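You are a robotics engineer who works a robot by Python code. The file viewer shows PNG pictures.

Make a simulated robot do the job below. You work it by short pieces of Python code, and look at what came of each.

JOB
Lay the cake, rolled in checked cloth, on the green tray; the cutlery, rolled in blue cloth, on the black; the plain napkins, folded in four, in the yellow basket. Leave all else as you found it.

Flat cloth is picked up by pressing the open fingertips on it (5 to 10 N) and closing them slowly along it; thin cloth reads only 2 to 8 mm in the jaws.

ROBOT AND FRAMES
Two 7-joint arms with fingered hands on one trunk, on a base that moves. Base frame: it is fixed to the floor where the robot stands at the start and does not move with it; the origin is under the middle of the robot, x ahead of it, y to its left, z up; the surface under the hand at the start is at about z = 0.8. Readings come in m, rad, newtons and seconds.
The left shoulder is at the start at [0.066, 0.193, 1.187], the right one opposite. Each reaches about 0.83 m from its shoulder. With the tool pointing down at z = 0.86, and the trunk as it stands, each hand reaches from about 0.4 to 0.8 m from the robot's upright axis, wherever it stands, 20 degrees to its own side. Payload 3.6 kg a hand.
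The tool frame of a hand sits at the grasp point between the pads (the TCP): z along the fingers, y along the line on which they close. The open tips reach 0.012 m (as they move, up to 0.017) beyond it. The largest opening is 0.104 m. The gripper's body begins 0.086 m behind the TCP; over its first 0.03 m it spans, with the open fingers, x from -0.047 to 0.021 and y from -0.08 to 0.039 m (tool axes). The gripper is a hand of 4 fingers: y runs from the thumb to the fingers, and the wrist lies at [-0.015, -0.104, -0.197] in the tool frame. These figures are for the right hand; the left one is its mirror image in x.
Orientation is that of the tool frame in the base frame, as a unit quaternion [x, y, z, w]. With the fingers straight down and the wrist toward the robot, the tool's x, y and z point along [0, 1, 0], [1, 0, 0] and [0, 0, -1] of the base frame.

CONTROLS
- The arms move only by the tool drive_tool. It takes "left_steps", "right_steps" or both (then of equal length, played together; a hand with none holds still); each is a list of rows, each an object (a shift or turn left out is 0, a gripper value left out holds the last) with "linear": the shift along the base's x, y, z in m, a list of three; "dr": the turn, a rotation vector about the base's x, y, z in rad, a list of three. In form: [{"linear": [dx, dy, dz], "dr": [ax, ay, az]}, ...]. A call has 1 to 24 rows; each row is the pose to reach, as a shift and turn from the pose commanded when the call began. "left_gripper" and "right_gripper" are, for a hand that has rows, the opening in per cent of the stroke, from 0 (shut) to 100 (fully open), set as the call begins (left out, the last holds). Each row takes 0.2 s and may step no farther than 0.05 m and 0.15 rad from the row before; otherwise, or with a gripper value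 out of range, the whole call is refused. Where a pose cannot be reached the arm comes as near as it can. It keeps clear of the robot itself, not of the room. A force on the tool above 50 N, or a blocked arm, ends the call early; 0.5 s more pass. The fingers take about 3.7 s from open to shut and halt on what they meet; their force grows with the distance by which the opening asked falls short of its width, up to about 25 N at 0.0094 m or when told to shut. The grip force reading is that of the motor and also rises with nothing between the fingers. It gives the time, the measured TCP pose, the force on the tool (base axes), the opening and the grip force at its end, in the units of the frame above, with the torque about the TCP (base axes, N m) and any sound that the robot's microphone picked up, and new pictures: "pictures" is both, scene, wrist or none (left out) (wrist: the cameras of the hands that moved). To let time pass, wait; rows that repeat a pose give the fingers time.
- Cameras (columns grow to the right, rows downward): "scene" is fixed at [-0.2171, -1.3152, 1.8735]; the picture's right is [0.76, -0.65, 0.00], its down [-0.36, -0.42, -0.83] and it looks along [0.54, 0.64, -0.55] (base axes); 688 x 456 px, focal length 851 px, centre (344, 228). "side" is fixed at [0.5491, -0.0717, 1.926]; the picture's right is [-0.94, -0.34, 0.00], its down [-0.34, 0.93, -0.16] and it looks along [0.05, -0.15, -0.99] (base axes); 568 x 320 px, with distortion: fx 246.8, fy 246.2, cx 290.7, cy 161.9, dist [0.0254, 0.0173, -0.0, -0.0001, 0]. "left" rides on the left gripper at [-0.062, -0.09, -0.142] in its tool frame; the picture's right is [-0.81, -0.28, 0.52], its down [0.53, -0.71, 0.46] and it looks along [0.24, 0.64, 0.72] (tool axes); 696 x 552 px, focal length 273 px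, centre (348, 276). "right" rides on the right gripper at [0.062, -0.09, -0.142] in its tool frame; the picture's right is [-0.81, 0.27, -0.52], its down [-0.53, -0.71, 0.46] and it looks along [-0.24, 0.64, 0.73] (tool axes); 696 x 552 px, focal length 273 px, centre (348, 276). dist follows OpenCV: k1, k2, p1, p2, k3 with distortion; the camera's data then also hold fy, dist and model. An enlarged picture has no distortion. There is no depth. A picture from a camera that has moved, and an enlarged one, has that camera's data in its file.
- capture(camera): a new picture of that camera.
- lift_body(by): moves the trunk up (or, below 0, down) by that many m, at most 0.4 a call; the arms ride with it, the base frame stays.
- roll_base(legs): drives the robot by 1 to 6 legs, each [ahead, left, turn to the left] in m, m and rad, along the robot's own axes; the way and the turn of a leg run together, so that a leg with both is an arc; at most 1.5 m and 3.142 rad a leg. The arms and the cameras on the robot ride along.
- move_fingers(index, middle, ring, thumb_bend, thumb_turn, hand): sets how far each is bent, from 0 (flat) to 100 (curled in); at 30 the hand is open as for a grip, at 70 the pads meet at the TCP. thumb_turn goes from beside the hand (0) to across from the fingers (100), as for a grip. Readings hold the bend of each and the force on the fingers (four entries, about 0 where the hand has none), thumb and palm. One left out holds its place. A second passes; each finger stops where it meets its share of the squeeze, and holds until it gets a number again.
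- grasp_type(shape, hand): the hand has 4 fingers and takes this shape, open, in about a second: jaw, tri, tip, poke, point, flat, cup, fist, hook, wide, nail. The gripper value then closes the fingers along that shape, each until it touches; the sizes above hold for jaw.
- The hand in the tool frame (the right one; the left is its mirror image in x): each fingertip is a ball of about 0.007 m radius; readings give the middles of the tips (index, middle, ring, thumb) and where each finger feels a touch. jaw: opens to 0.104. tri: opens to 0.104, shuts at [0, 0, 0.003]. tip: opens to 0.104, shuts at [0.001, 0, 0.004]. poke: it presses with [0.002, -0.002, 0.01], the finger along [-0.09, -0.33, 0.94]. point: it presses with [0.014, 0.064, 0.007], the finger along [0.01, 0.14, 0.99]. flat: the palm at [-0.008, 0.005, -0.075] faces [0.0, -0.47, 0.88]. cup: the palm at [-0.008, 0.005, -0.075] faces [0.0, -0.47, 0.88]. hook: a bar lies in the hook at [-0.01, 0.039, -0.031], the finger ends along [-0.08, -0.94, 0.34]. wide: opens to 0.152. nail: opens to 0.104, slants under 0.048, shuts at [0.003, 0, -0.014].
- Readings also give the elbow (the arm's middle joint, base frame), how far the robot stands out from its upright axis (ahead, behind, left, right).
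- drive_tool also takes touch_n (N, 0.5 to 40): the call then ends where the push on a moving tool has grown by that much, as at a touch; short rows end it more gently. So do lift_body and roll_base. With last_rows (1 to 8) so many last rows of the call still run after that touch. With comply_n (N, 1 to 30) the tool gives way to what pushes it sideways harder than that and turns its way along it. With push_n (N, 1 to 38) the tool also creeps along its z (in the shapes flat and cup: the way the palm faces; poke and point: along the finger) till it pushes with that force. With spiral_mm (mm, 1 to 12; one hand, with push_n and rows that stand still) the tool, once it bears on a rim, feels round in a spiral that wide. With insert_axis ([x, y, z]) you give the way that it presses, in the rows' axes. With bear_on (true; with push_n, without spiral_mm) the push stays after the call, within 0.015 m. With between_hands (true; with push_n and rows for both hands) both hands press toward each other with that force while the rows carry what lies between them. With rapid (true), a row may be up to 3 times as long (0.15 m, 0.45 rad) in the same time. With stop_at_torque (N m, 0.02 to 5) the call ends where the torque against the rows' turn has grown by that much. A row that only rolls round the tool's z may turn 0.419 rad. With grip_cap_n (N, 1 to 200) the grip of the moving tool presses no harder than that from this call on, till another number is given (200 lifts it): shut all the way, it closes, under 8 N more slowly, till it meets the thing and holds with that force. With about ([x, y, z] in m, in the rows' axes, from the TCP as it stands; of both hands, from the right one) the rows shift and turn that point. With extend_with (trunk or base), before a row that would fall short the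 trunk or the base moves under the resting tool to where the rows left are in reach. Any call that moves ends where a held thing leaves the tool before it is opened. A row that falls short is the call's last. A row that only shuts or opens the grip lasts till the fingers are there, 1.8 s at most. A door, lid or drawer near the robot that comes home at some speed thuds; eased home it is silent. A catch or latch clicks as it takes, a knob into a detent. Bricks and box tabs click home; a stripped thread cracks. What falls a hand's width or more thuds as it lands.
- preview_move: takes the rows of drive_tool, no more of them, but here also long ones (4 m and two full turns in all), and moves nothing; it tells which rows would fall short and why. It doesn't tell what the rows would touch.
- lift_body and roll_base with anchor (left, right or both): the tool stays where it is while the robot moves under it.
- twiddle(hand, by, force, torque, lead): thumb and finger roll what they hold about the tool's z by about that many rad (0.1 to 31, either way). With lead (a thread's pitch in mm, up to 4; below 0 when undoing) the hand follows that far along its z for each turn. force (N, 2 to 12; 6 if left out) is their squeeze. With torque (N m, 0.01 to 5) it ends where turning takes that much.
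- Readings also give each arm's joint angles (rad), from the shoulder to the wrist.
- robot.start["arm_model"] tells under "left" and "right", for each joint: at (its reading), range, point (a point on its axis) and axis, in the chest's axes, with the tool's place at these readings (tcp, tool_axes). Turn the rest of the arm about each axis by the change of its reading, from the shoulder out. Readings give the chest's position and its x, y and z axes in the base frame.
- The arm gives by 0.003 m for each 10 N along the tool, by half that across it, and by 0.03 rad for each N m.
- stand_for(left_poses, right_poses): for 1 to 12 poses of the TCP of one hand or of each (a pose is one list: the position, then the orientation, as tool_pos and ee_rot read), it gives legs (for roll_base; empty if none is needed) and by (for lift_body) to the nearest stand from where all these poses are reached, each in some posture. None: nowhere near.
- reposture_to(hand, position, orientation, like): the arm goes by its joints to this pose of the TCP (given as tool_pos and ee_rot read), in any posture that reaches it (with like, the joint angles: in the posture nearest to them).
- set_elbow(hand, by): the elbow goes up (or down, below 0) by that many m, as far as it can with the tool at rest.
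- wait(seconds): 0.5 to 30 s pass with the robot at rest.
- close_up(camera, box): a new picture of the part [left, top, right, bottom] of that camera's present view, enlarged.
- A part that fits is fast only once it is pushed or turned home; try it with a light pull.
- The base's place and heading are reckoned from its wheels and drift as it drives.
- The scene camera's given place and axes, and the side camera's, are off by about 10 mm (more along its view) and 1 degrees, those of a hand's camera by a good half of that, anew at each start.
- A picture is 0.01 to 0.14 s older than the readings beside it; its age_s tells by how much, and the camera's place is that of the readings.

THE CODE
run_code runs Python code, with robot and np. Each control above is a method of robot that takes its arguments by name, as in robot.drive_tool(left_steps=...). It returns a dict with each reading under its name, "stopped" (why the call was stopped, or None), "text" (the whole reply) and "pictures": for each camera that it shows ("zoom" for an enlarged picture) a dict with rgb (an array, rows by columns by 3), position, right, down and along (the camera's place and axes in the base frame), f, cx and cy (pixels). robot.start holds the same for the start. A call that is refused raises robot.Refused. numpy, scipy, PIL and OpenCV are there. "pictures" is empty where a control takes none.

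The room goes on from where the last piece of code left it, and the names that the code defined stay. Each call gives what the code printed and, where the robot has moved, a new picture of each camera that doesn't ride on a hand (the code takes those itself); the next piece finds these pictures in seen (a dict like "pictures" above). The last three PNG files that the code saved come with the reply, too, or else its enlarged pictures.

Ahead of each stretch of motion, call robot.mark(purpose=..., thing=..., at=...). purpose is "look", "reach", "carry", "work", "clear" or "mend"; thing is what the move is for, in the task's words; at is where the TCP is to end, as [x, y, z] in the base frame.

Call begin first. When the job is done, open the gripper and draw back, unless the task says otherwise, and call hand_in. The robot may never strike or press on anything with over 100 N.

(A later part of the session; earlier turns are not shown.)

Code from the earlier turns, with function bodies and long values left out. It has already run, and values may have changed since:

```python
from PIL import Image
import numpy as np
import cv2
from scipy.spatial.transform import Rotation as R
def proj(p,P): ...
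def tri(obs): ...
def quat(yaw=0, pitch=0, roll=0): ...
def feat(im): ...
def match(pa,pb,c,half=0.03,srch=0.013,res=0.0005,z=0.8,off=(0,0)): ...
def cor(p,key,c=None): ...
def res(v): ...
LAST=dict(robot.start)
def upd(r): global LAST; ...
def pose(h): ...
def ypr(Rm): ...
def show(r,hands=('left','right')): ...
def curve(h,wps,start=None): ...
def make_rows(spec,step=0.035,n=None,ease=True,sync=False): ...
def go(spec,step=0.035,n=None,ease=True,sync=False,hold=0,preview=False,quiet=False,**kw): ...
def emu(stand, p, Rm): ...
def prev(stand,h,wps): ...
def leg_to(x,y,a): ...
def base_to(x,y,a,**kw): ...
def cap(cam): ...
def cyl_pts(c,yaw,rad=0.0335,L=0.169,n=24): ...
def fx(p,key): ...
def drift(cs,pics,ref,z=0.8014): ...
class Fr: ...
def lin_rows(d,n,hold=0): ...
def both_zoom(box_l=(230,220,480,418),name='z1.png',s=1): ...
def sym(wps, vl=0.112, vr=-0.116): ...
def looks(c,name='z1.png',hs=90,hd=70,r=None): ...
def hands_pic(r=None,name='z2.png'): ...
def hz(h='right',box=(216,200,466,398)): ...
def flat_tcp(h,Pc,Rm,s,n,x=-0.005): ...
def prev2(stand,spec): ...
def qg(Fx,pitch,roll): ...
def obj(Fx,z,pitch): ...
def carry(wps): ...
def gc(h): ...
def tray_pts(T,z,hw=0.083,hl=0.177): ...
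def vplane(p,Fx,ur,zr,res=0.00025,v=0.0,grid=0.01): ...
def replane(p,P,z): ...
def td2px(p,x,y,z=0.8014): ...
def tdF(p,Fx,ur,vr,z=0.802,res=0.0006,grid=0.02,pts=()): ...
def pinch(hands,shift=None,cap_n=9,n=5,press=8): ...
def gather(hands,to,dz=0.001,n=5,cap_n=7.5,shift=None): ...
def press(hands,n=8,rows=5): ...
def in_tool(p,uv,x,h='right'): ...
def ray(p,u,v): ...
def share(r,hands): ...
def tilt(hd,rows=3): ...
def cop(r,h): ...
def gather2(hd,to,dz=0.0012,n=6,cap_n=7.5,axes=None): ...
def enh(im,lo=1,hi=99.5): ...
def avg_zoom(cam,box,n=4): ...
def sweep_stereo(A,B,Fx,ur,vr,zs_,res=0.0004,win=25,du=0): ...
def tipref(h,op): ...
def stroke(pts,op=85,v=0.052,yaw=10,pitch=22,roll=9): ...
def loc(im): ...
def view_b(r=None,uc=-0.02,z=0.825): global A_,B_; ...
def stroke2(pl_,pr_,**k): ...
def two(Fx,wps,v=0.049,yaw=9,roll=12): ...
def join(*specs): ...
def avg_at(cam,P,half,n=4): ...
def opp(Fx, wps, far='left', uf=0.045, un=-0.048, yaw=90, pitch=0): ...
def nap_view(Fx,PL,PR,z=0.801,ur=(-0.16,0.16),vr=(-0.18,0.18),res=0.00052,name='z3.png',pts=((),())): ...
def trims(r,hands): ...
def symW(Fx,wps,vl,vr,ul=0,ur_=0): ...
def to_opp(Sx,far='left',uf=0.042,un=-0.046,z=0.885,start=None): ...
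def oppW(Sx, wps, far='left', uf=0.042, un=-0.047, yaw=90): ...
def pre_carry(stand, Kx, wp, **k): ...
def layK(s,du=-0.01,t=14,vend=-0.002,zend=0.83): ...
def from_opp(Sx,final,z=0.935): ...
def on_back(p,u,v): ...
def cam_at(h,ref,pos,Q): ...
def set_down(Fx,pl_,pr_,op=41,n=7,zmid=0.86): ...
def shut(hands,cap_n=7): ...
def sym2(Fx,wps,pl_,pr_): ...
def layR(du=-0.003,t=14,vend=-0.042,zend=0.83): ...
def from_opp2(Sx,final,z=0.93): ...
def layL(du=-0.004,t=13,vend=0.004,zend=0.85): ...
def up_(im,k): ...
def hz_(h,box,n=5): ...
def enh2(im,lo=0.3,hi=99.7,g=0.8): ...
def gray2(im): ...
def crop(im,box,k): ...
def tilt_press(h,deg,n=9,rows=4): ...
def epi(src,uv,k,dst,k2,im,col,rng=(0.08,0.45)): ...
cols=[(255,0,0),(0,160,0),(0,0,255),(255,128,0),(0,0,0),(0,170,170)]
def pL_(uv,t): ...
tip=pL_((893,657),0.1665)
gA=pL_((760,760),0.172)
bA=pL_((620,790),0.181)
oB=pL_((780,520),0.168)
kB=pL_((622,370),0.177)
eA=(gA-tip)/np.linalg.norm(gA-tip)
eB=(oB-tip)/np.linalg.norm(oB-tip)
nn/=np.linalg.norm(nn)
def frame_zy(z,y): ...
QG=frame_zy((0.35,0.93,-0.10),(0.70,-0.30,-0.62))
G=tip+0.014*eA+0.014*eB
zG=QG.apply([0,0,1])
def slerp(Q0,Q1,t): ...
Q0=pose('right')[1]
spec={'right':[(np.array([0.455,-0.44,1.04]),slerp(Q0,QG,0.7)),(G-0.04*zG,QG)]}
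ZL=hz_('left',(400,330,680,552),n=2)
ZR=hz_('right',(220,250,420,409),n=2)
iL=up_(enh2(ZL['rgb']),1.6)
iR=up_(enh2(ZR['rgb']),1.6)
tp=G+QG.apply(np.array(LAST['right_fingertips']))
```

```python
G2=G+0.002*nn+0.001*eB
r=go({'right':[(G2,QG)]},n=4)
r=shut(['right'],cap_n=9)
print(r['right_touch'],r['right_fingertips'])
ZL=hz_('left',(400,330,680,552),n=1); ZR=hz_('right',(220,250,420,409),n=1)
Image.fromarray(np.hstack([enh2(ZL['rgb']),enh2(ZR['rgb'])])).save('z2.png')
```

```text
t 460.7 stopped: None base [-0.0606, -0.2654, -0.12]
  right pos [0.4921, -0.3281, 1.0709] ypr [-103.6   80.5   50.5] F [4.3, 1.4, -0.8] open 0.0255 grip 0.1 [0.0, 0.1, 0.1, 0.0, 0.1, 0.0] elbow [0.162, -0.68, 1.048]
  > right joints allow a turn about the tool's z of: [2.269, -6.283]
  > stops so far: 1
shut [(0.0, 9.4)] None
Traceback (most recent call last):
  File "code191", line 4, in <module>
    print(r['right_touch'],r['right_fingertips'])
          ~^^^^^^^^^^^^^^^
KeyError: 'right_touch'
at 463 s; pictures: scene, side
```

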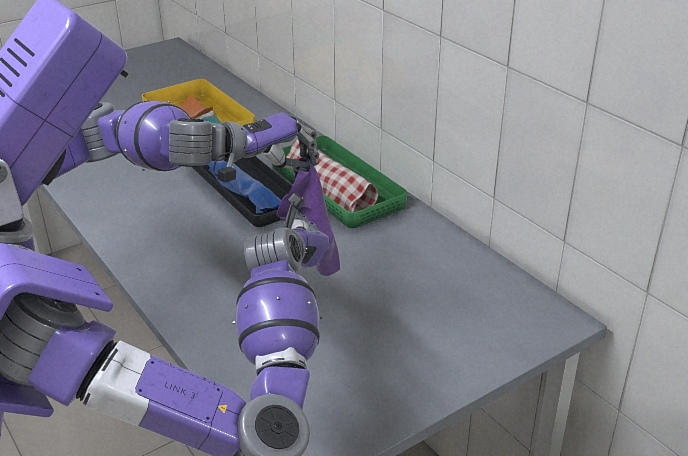

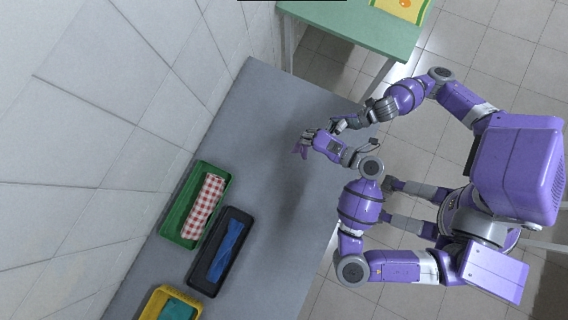

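```python
print(r['text'])
ZL=hz_('left',(400,330,680,552),n=1); ZR=hz_('right',(220,250,420,409),n=1)
Image.fromarray(up_(enh2(ZL['rgb']),1.5)).save('z2.png'); Image.fromarray(up_(enh2(ZR['rgb']),1.5)).save('z3.png')
```

```text
clock: 462.5
left_tool_pos: [0.5509, -0.3001, 1.1491]
left_ee_rot: [0.727, 0.605, 0.209, 0.249]
left_wrist_force: [-0.3, -0.1, -0.7]
left_mean force: [-0.33, -0.06, -0.73]
left_ft_torque: [0.01, -0.08, 0.03]
left_opening: 0.009
left_finger_force: 7.2
left_shape: jaw
left_bend: [70.0, 68.0, 70.0, 67.0, 100.0]
left_finger forces: [0.0, 0.1, 0.1, 0.0, 0.0, 0.1]
left_fingertips: [[-0.0062, 0.0084, 0.0027], [0.0109, 0.0092, 0.0029], [0.0281, 0.0072, 0.0005], [0.0, -0.0065, 0.0006]]
left_joint angles: [1.918, 0.567, -1.267, 2.012, 0.325, -1.447, 1.262]
left_elbow: [0.317, 0.029, 1.166]
right_tool_pos: [0.4922, -0.3277, 1.0708]
right_ee_rot: [0.718, 0.192, 0.392, -0.542]
right_wrist_force: [4.2, 1.4, -1.0]
right_mean force: [4.26, 1.36, -0.89]
right_ft_torque: [0.03, 0.13, 0.31]
right_opening: 0.0
right_finger_force: 9.4
right_shape: jaw
right_bend: [69.0, 71.0, 72.0, 70.0, 100.0]
right_finger forces: [0.0, 0.0, 0.1, 0.0, 0.0, 0.1]
right_fingertips: [[0.0081, 0.003, 0.004], [-0.011, 0.0022, 0.005], [-0.0279, -0.0003, 0.0014], [-0.0007, -0.006, 0.0037]]
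right_joint angles: [1.349, 0.733, -0.873, 2.056, 0.853, -0.915, 2.456]
right_elbow: [0.162, -0.68, 1.048]
right joints allow a turn about the tool's z of: [2.269, -6.283]
trunk travel left (down, up): [-0.422, 0.114]
robot x, y, heading: [-0.0606, -0.2654, -0.12]
stands out: [0.64, 0.26, 0.4, 0.46]
chest position: [-0.0142, -0.2727, 1.1978]
chest axes: [[0.8901, -0.1008, -0.4445], [0.1126, 0.9936, 0.0], [0.4417, -0.05, 0.8958]]
stops so far: 1
at 464 s; pictures: z2.png, z3.png
```

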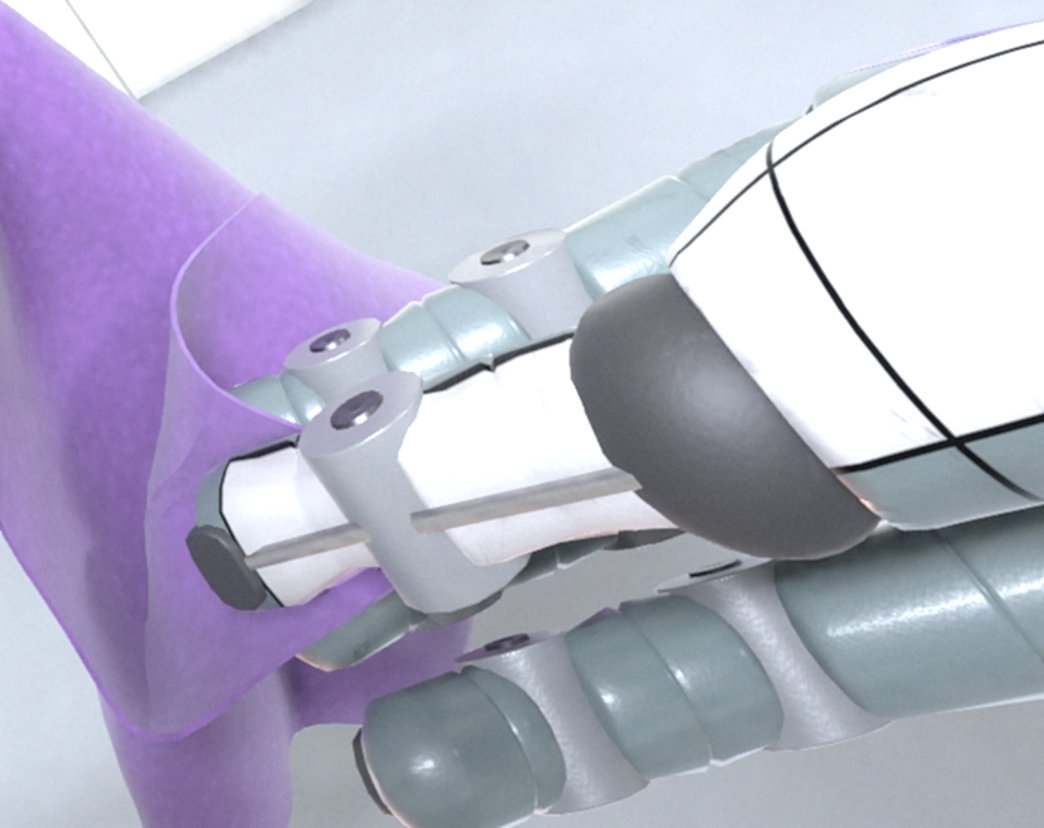

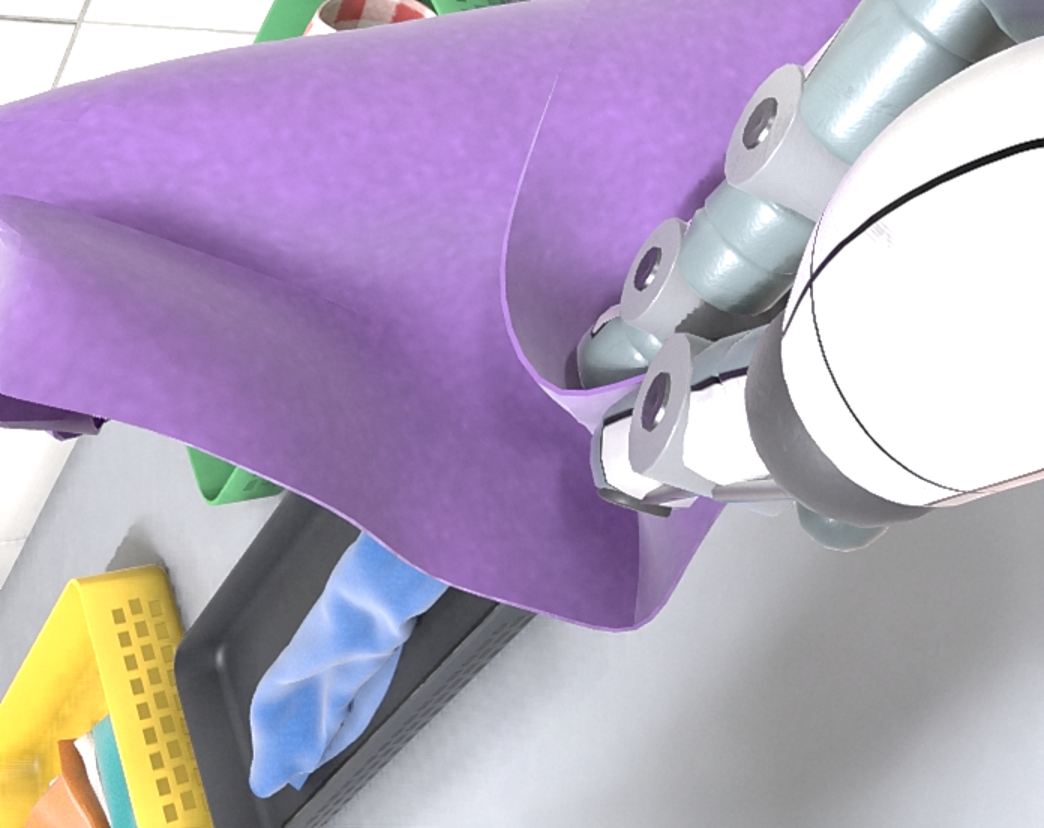

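```python
pl=pose('left')[0]; pr=pose('right')[0]
d=np.array([-0.05,-0.095,-0.075]); d/=np.linalg.norm(d); tgt=pl+0.138*d; print(np.linalg.norm(pr-pl),tgt)
robot.mark(purpose='work',thing='purple napkin',at=[float(x) for x in tgt])
r=go({'right':[(tgt,QG)]},n=6,ease=False,touch_n=2.5)
print(r['left_wrist_force'],np.linalg.norm(pose('right')[0]-pose('left')[0]))
PL,PR=hands_pic(None,'z1.png')
Zs=avg_at('scene',(0.54,-0.33,1.03),110,n=1); Image.fromarray(up_(enh2(Zs['rgb']),1.6)).save('z2.png')
```

```text
0.10167762782441374 [ 0.49821136 -0.40020843  1.07006703]
t 467.3 stopped: None base [-0.0606, -0.2654, -0.12]
  right pos [0.4982, -0.4009, 1.0703] ypr [-104.    81.6   50.3] F [4.4, 1.7, -1.0] open 0.0 grip 8.8 [0.0, 0.1, 0.1, 0.1, 0.0, 0.0] elbow [0.124, -0.719, 1.072]
  > right joints allow a turn about the tool's z of: [2.269, -6.283]
  > stops so far: 1
[-0.4, -0.1, -0.7] 0.13837402212843275
at 468 s; pictures: scene, side, z1.png, z2.png
```

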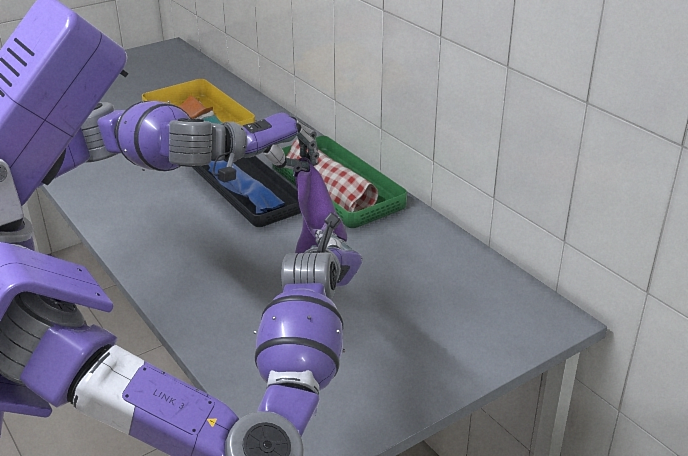

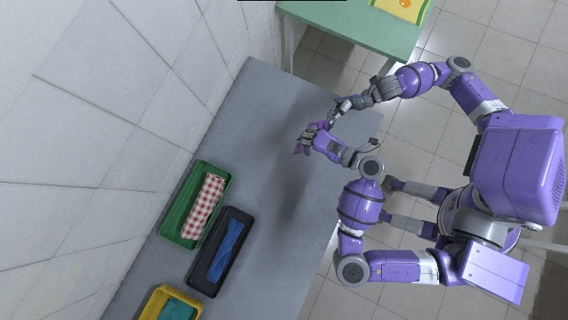

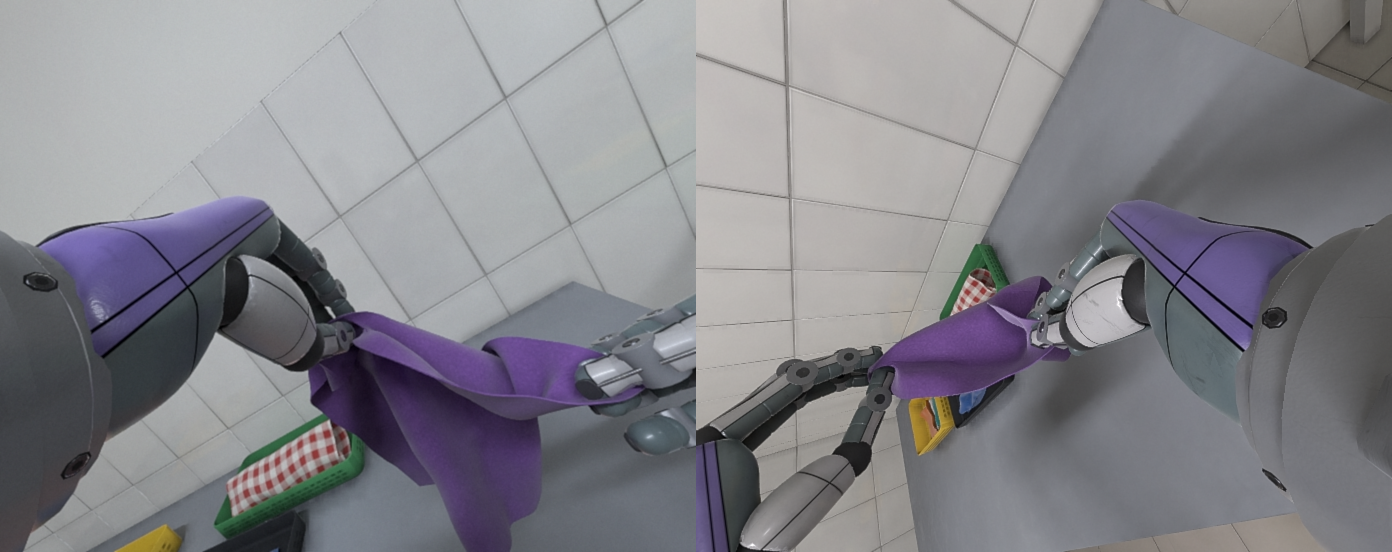

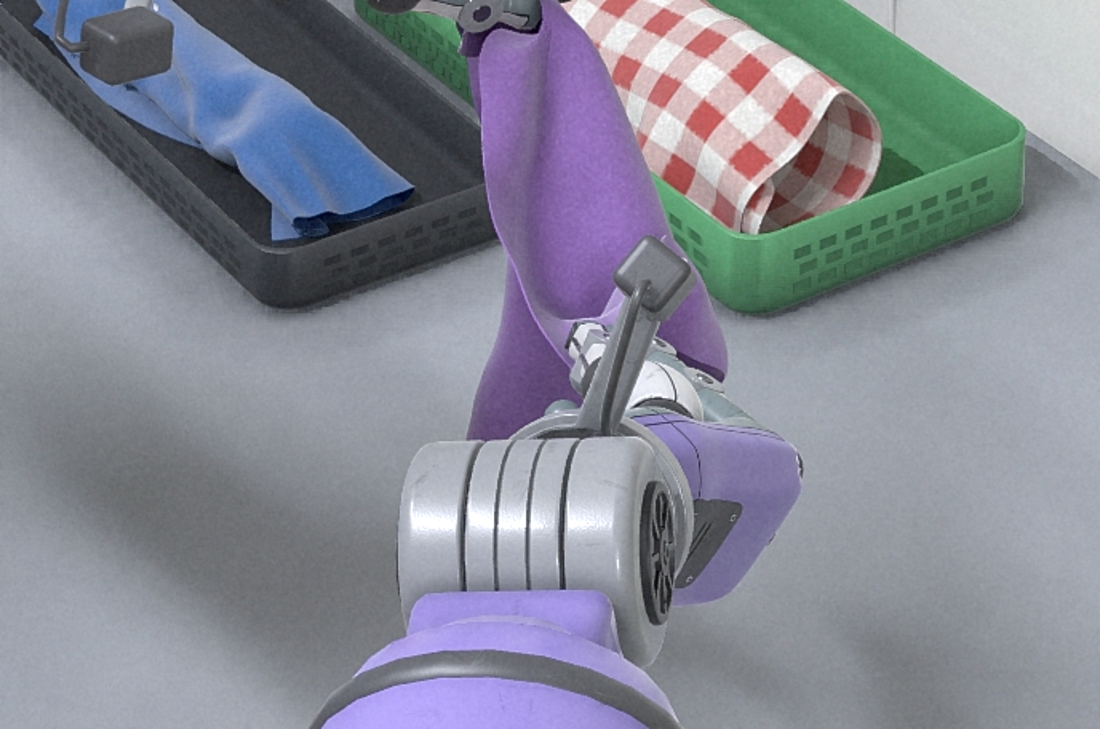

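```python
QH=quat(5,-35,10); Q0=pose('right')[1]; QL0=pose('left')[1]; QLr=quat(3,0,-68)
spec={'right':[(np.array([0.505,-0.402,1.10]),slerp(Q0,QH,0.2)),(np.array([0.515,-0.395,1.15]),slerp(Q0,QH,0.62)),(np.array([0.52,-0.385,1.19]),QH)],
      'left':[(np.array([0.555,-0.275,1.158]),QL0),(np.array([0.52,-0.19,1.09]),slerp(QL0,QLr,0.5)),(np.array([0.47,-0.18,0.97]),QLr)]}
go(spec,n=20,sync=True,preview=True)
```

```text
20 rows: every row is in reach
left fingertips at the last pose, as now bent (base frame): [[0.478, -0.184, 0.975], [0.48, -0.178, 0.959], [0.476, -0.17, 0.944], [0.464, -0.181, 0.97]]
right fingertips at the last pose, as now bent (base frame): [[0.524, -0.378, 1.189], [0.524, -0.394, 1.185], [0.523, -0.412, 1.184], [0.517, -0.384, 1.183]]
at 468 s; pictures: scene, side
```

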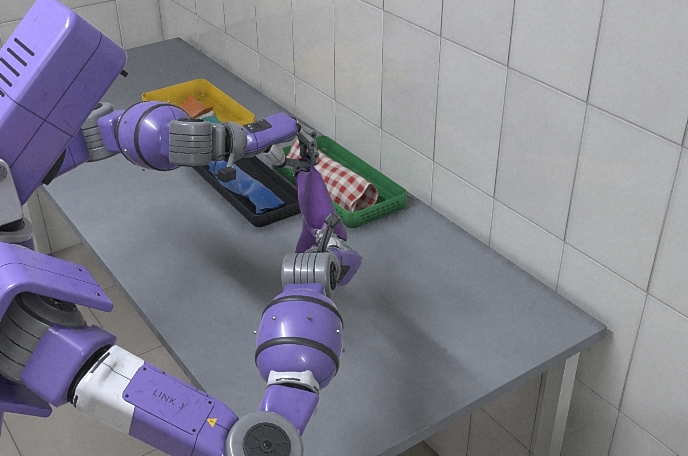

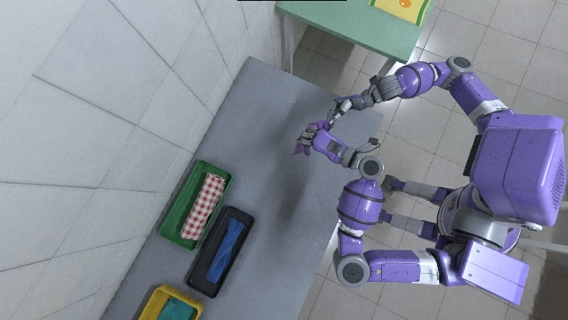

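```python
robot.mark(purpose='work',thing='purple napkin',at=[0.52,-0.385,1.19])
r=go(spec,n=20,sync=True,left_gripper=40)
PL,PR=hands_pic(None,'z1.png')
Zs=avg_at('scene',(0.53,-0.38,1.0),150,n=1); Image.fromarray(up_(enh2(Zs['rgb']),1.6)).save('z2.png')
```

```text
t 471.8 stopped: None base [-0.0606, -0.2654, -0.12]
  right pos [0.5195, -0.384, 1.1896] ypr [  5.1 -35.    9.8] F [1.3, -1.0, 0.2] open 0.0 grip 9.1 [0.0, 0.0, 0.1, 0.1, 0.0, 0.0] elbow [0.21, -0.68, 1.188]
  left pos [0.4708, -0.1794, 0.9704] ypr [  3.5   0.1 -67.9] F [-0.5, -0.1, -0.6] open 0.0408 grip 0.1 [0.0, 0.0, 0.0, 0.1, 0.0, 0.0] elbow [0.152, 0.192, 1.111]
  > left joints allow a turn about the tool's z of: [6.283, -3.142]
  > right joints allow a turn about the tool's z of: [1.92, -3.84]
  > stops so far: 1
at 473 s; pictures: scene, side, z1.png, z2.png
```

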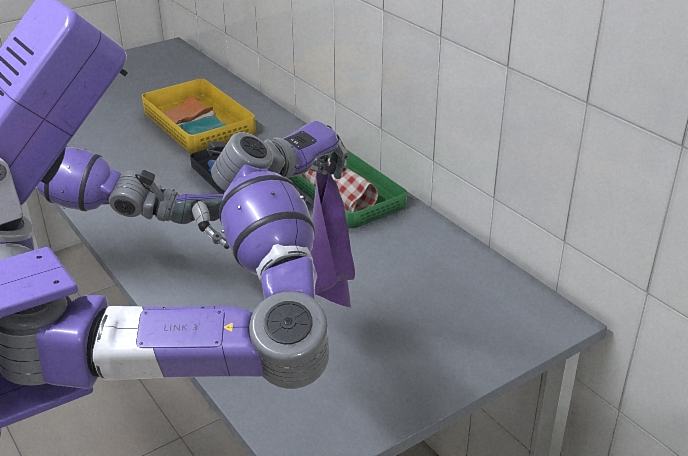

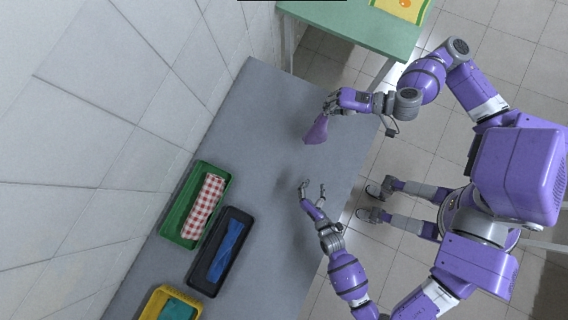

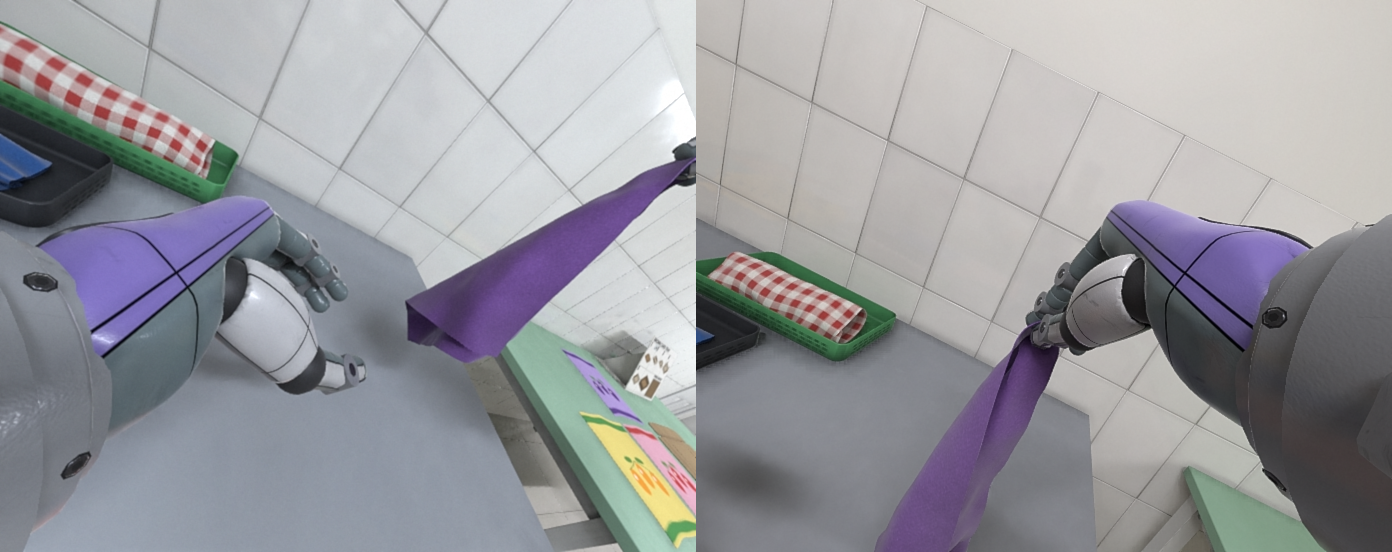

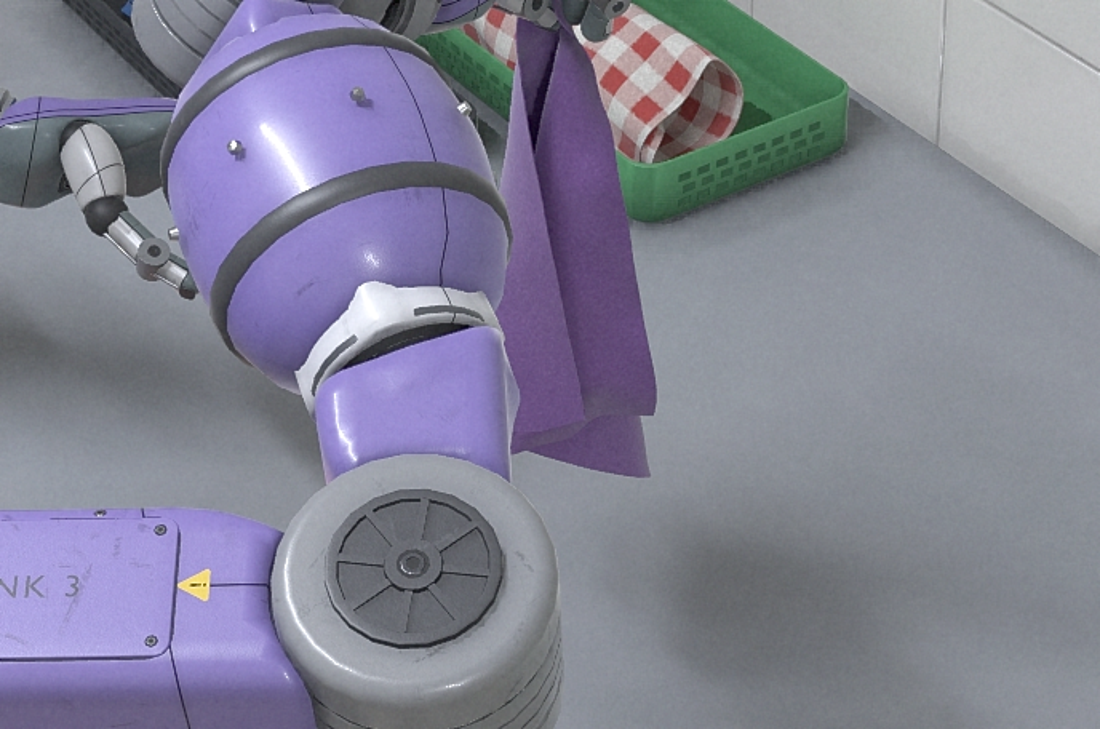

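```python
ZL=hz_('left',(385,250,555,385),n=1); ZR=hz_('right',(130,310,435,552),n=1); ZL1=hz_('left',(396,140,696,378),n=1)
Zs=avg_at('scene',(0.55,-0.36,0.94),70,n=1); Zd=avg_at('side',(0.54,-0.35,1.0),47,n=2)
Image.fromarray(np.hstack([enh2(ZL['rgb']),enh2(ZL1['rgb'])])).save('z1.png'); Image.fromarray(up_(enh2(ZR['rgb']),1.5)).save('z2.png')
Image.fromarray(np.hstack([enh2(Zs['rgb']),up_(enh2(Zd['rgb']),456/319+0.001)[:456]])).save('z3.png')
```

```text
at 478 s; pictures: z1.png, z2.png, z3.png
```

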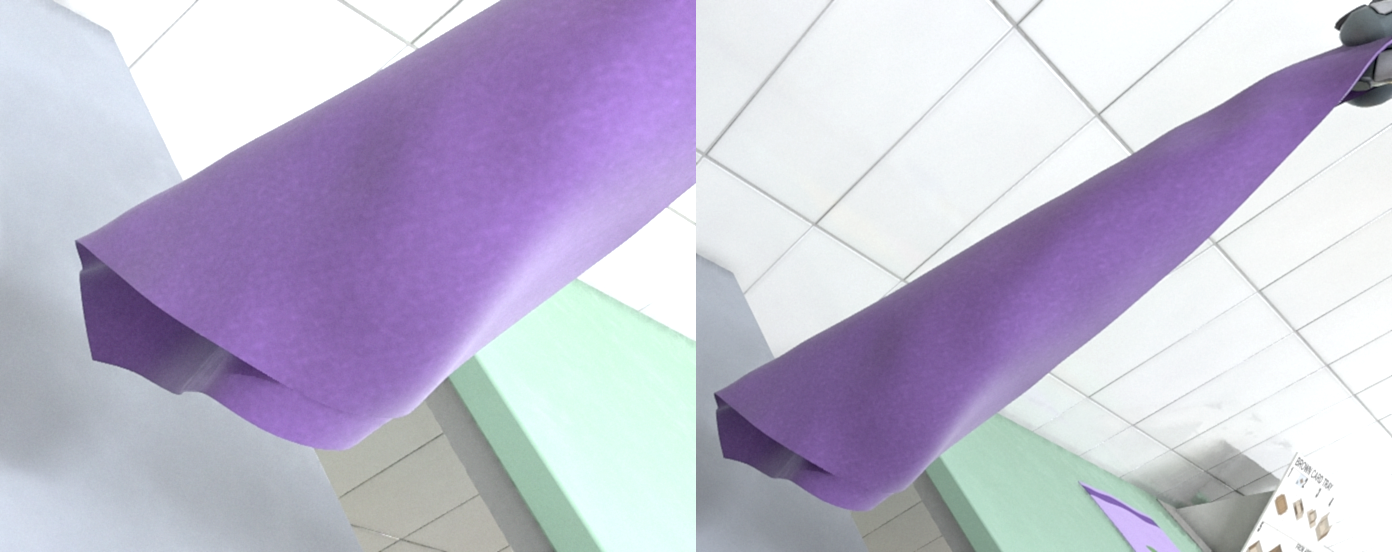

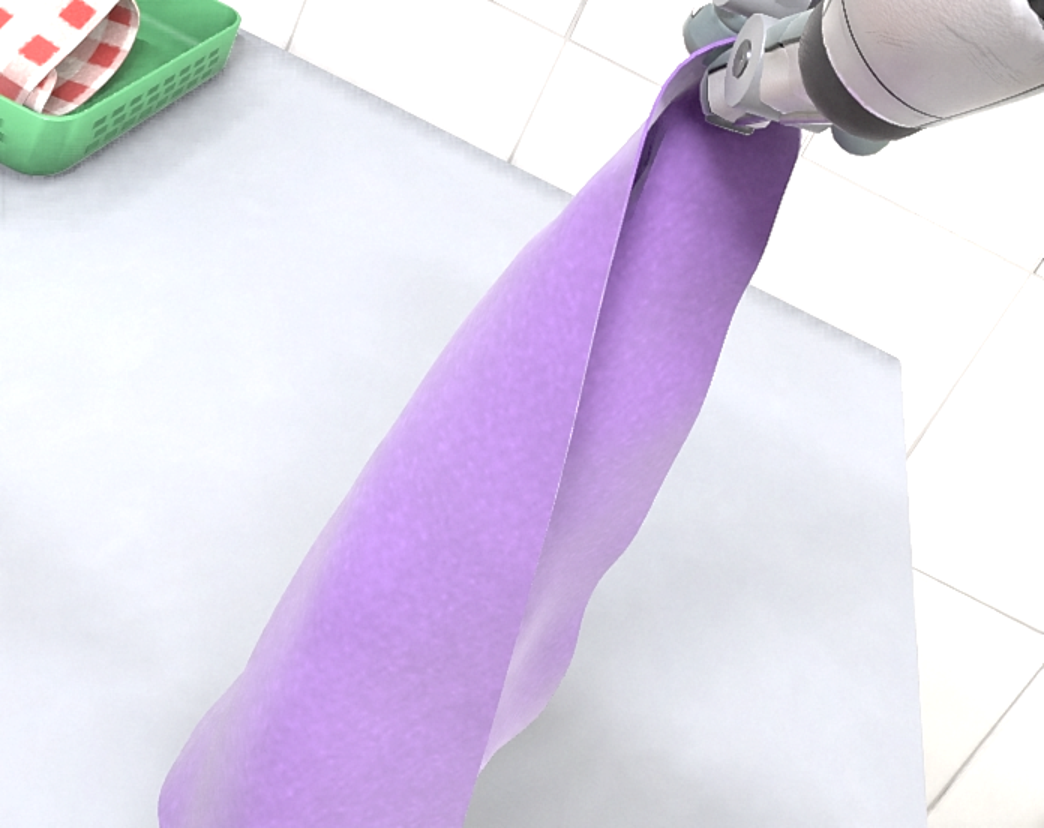

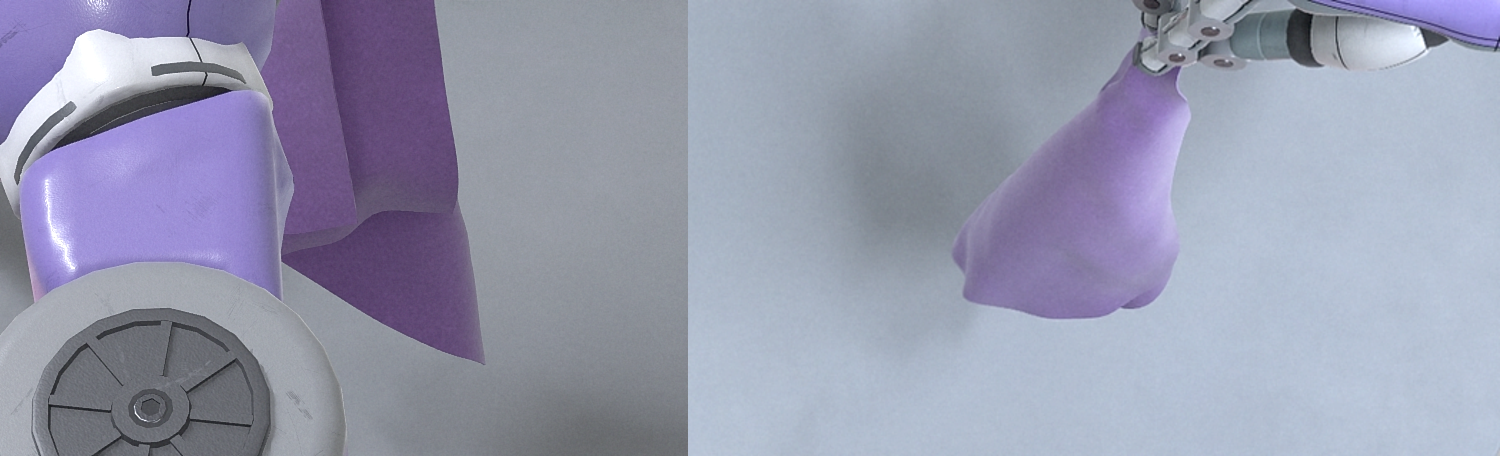

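```python
ZL=hz_('left',(395,275,511,367),n=1)
Zs=avg_at('scene',(0.55,-0.36,0.92),57,n=1)
ZL1=hz_('left',(396,170,636,360),n=1)
Image.fromarray(up_(gray2(ZL['rgb']),1.6)).save('z1.png'); Image.fromarray(up_(gray2(Zs['rgb']),1.8)).save('z2.png'); Image.fromarray(up_(gray2(ZL1['rgb']),1.6)).save('z3.png')
```

```text
at 478 s; pictures: z1.png, z2.png, z3.png
```

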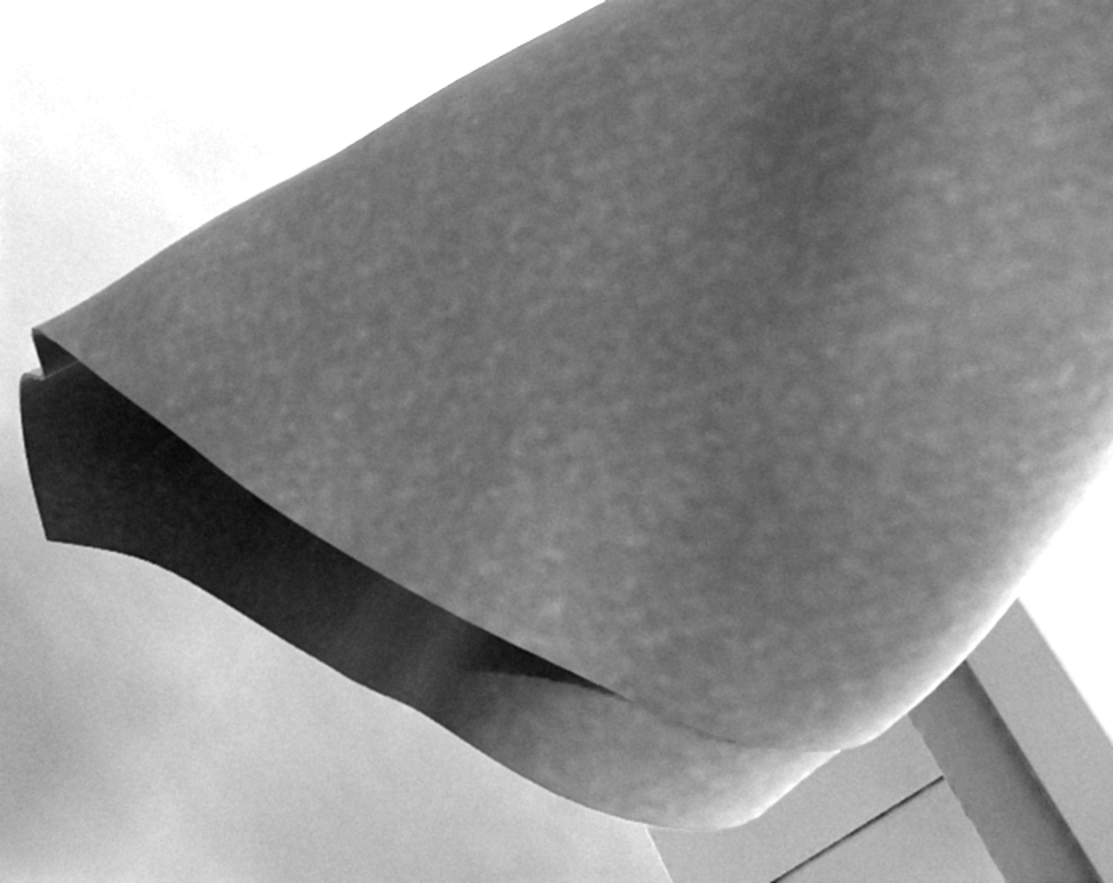

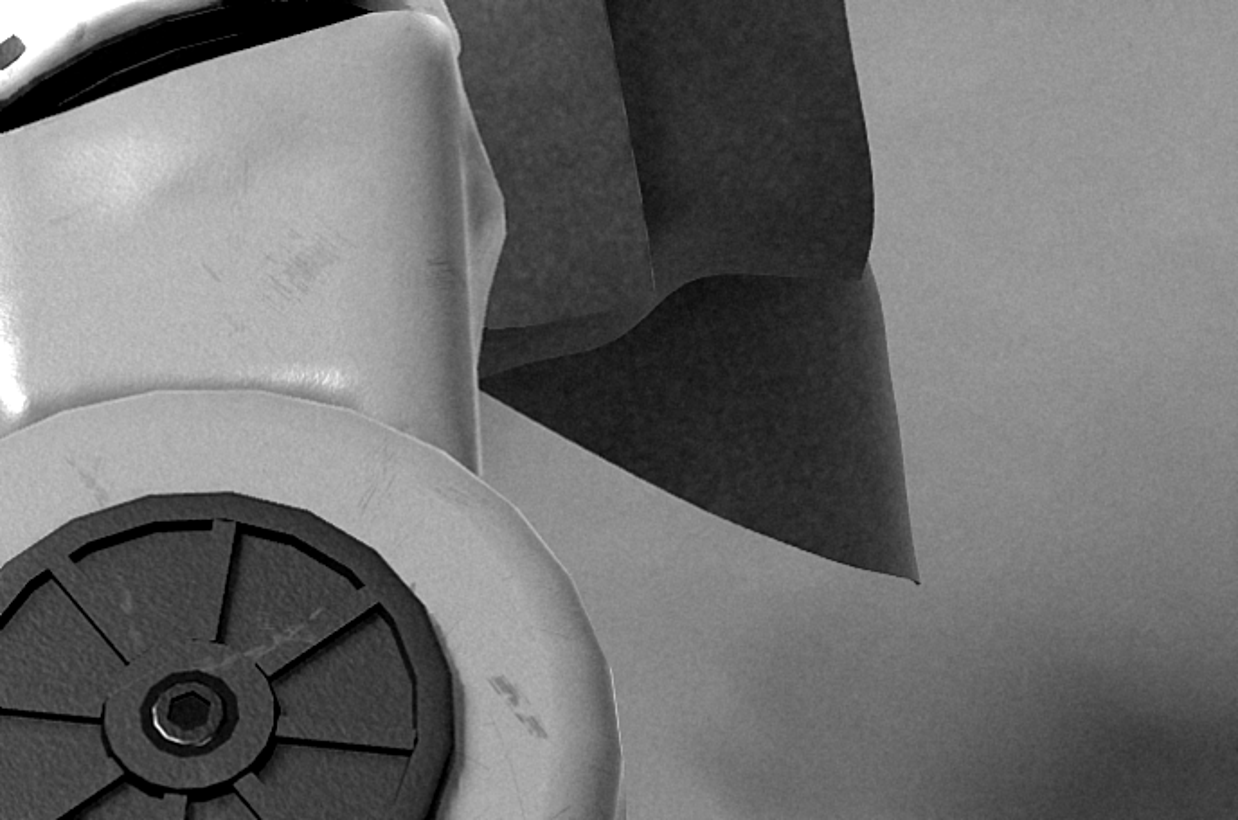

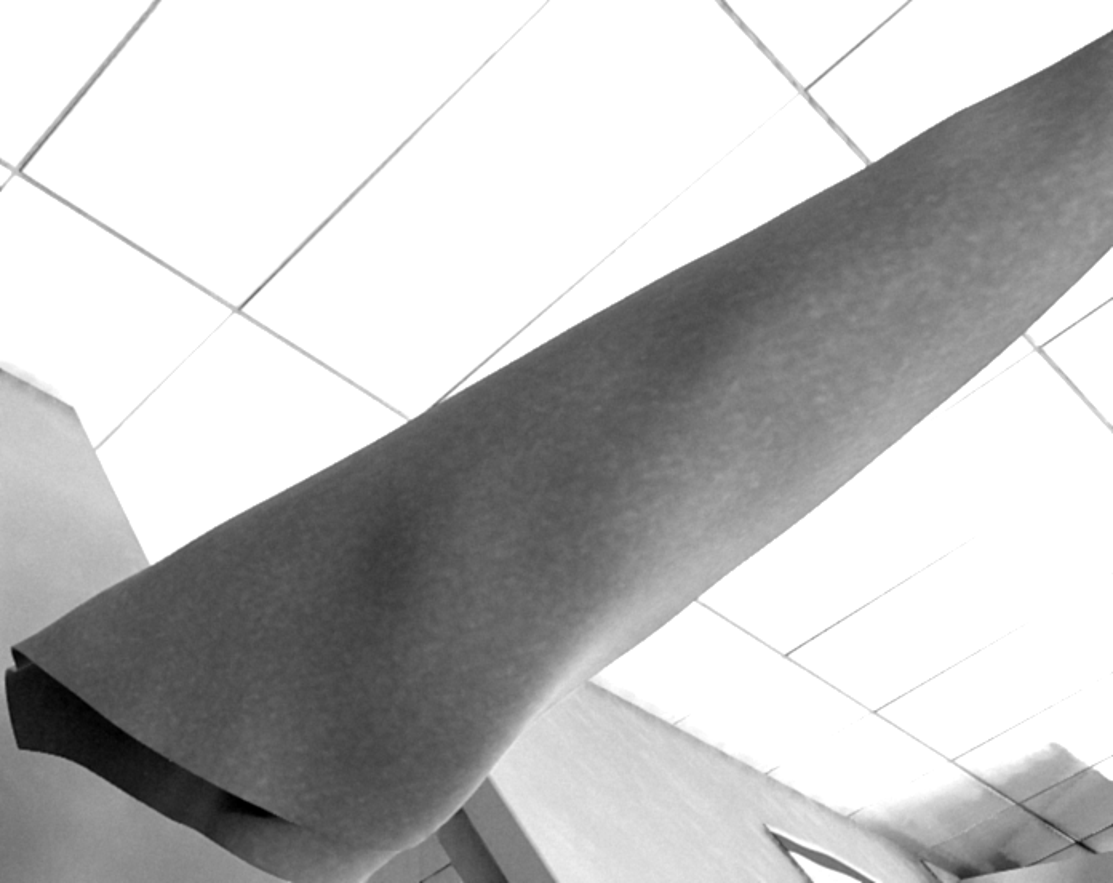

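```python
Zd=avg_at('side',(0.54,-0.35,1.0),47,n=2); ZR=hz_('right',(130,310,435,552),n=1)
iS=up_(enh2(Zs['rgb']),1.8); iD=up_(enh2(Zd['rgb']),2.2); iL=up_(enh2(ZL['rgb']),1.6)
smp=[(35,328),(22,378),(47,540),(420,710),(720,828),(850,745)]
for uv,c in zip(smp,cols):
    cv2.circle(iL,uv,5,c,2); epi(ZL,uv,1.6,Zs,1.8,iS,c,(0.26,0.48)); epi(ZL,uv,1.6,Zd,2.2,iD,c,(0.26,0.48))
Image.fromarray(iL).save('z1.png'); Image.fromarray(iS).save('z2.png'); Image.fromarray(iD).save('z3.png')
pr=pose('right')[0]
for a in smp[:3]:
    X,e=tri([(ZL,a[0]/1.6,a[1]/1.6),(Zs,918/1.8,582/1.8)]); print(a,X.round(4),np.round(e,4),np.linalg.norm(X-pr).round(3))
for nm,uv in (('X',(865,278)),('C4',(655,290))):
    d=ray(Zs,uv[0]/1.8,uv[1]/1.8); d/=np.linalg.norm(d)
    for t in np.arange(1.46,1.58,0.015):
        P=Zs['position']+t*d; print(nm,round(t,3),P.round(3),np.linalg.norm(P-pr).round(3),(proj(ZL,P)[0]*1.6).round(),(proj(ZR,P)[0]*1.5).round())
```

```text
(35, 328) [ 0.5925 -0.3836  0.872 ] [0.0164 0.0164] 0.326
(22, 378) [ 0.5902 -0.3835  0.8684] [0.0123 0.0123] 0.329
(47, 540) [ 0.5776 -0.3887  0.8645] [0.0001 0.0001] 0.33
X 1.46 [ 0.517 -0.446  0.993] 0.206 [1166.  444.] [644. 790.]
X 1.475 [ 0.525 -0.437  0.984] 0.212 [1036.  424.] [602. 765.]
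X 1.49 [ 0.532 -0.428  0.975] 0.219 [910. 405.] [563. 742.]
X 1.505 [ 0.54  -0.419  0.966] 0.227 [788. 386.] [527. 720.]
X 1.52 [ 0.548 -0.41   0.957] 0.236 [669. 367.] [493. 699.]
X 1.535 [ 0.556 -0.401  0.948] 0.245 [553. 349.] [461. 680.]
X 1.55 [ 0.563 -0.391  0.939] 0.255 [440. 331.] [431. 662.]
X 1.565 [ 0.571 -0.382  0.93 ] 0.265 [330. 314.] [402. 645.]
X 1.58 [ 0.579 -0.373  0.921] 0.276 [223. 298.] [376. 628.]
C4 1.46 [ 0.491 -0.426  0.992] 0.204 [1217.  599.] [546. 906.]
C4 1.475 [ 0.498 -0.416  0.983] 0.21 [1076.  576.] [502. 874.]
C4 1.49 [ 0.506 -0.407  0.974] 0.217 [939. 554.] [461. 845.]
C4 1.505 [ 0.513 -0.398  0.965] 0.225 [806. 533.] [423. 818.]
C4 1.52 [ 0.521 -0.388  0.956] 0.234 [676. 512.] [387. 792.]
C4 1.535 [ 0.528 -0.379  0.947] 0.243 [550. 492.] [354. 769.]
C4 1.55 [ 0.536 -0.37   0.938] 0.253 [427. 472.] [323. 747.]
C4 1.565 [ 0.543 -0.36   0.929] 0.263 [308. 453.] [294. 726.]
C4 1.58 [ 0.551 -0.351  0.919] 0.274 [192. 434.] [267. 706.]
at 478 s; pictures: z1.png, z2.png, z3.png
```

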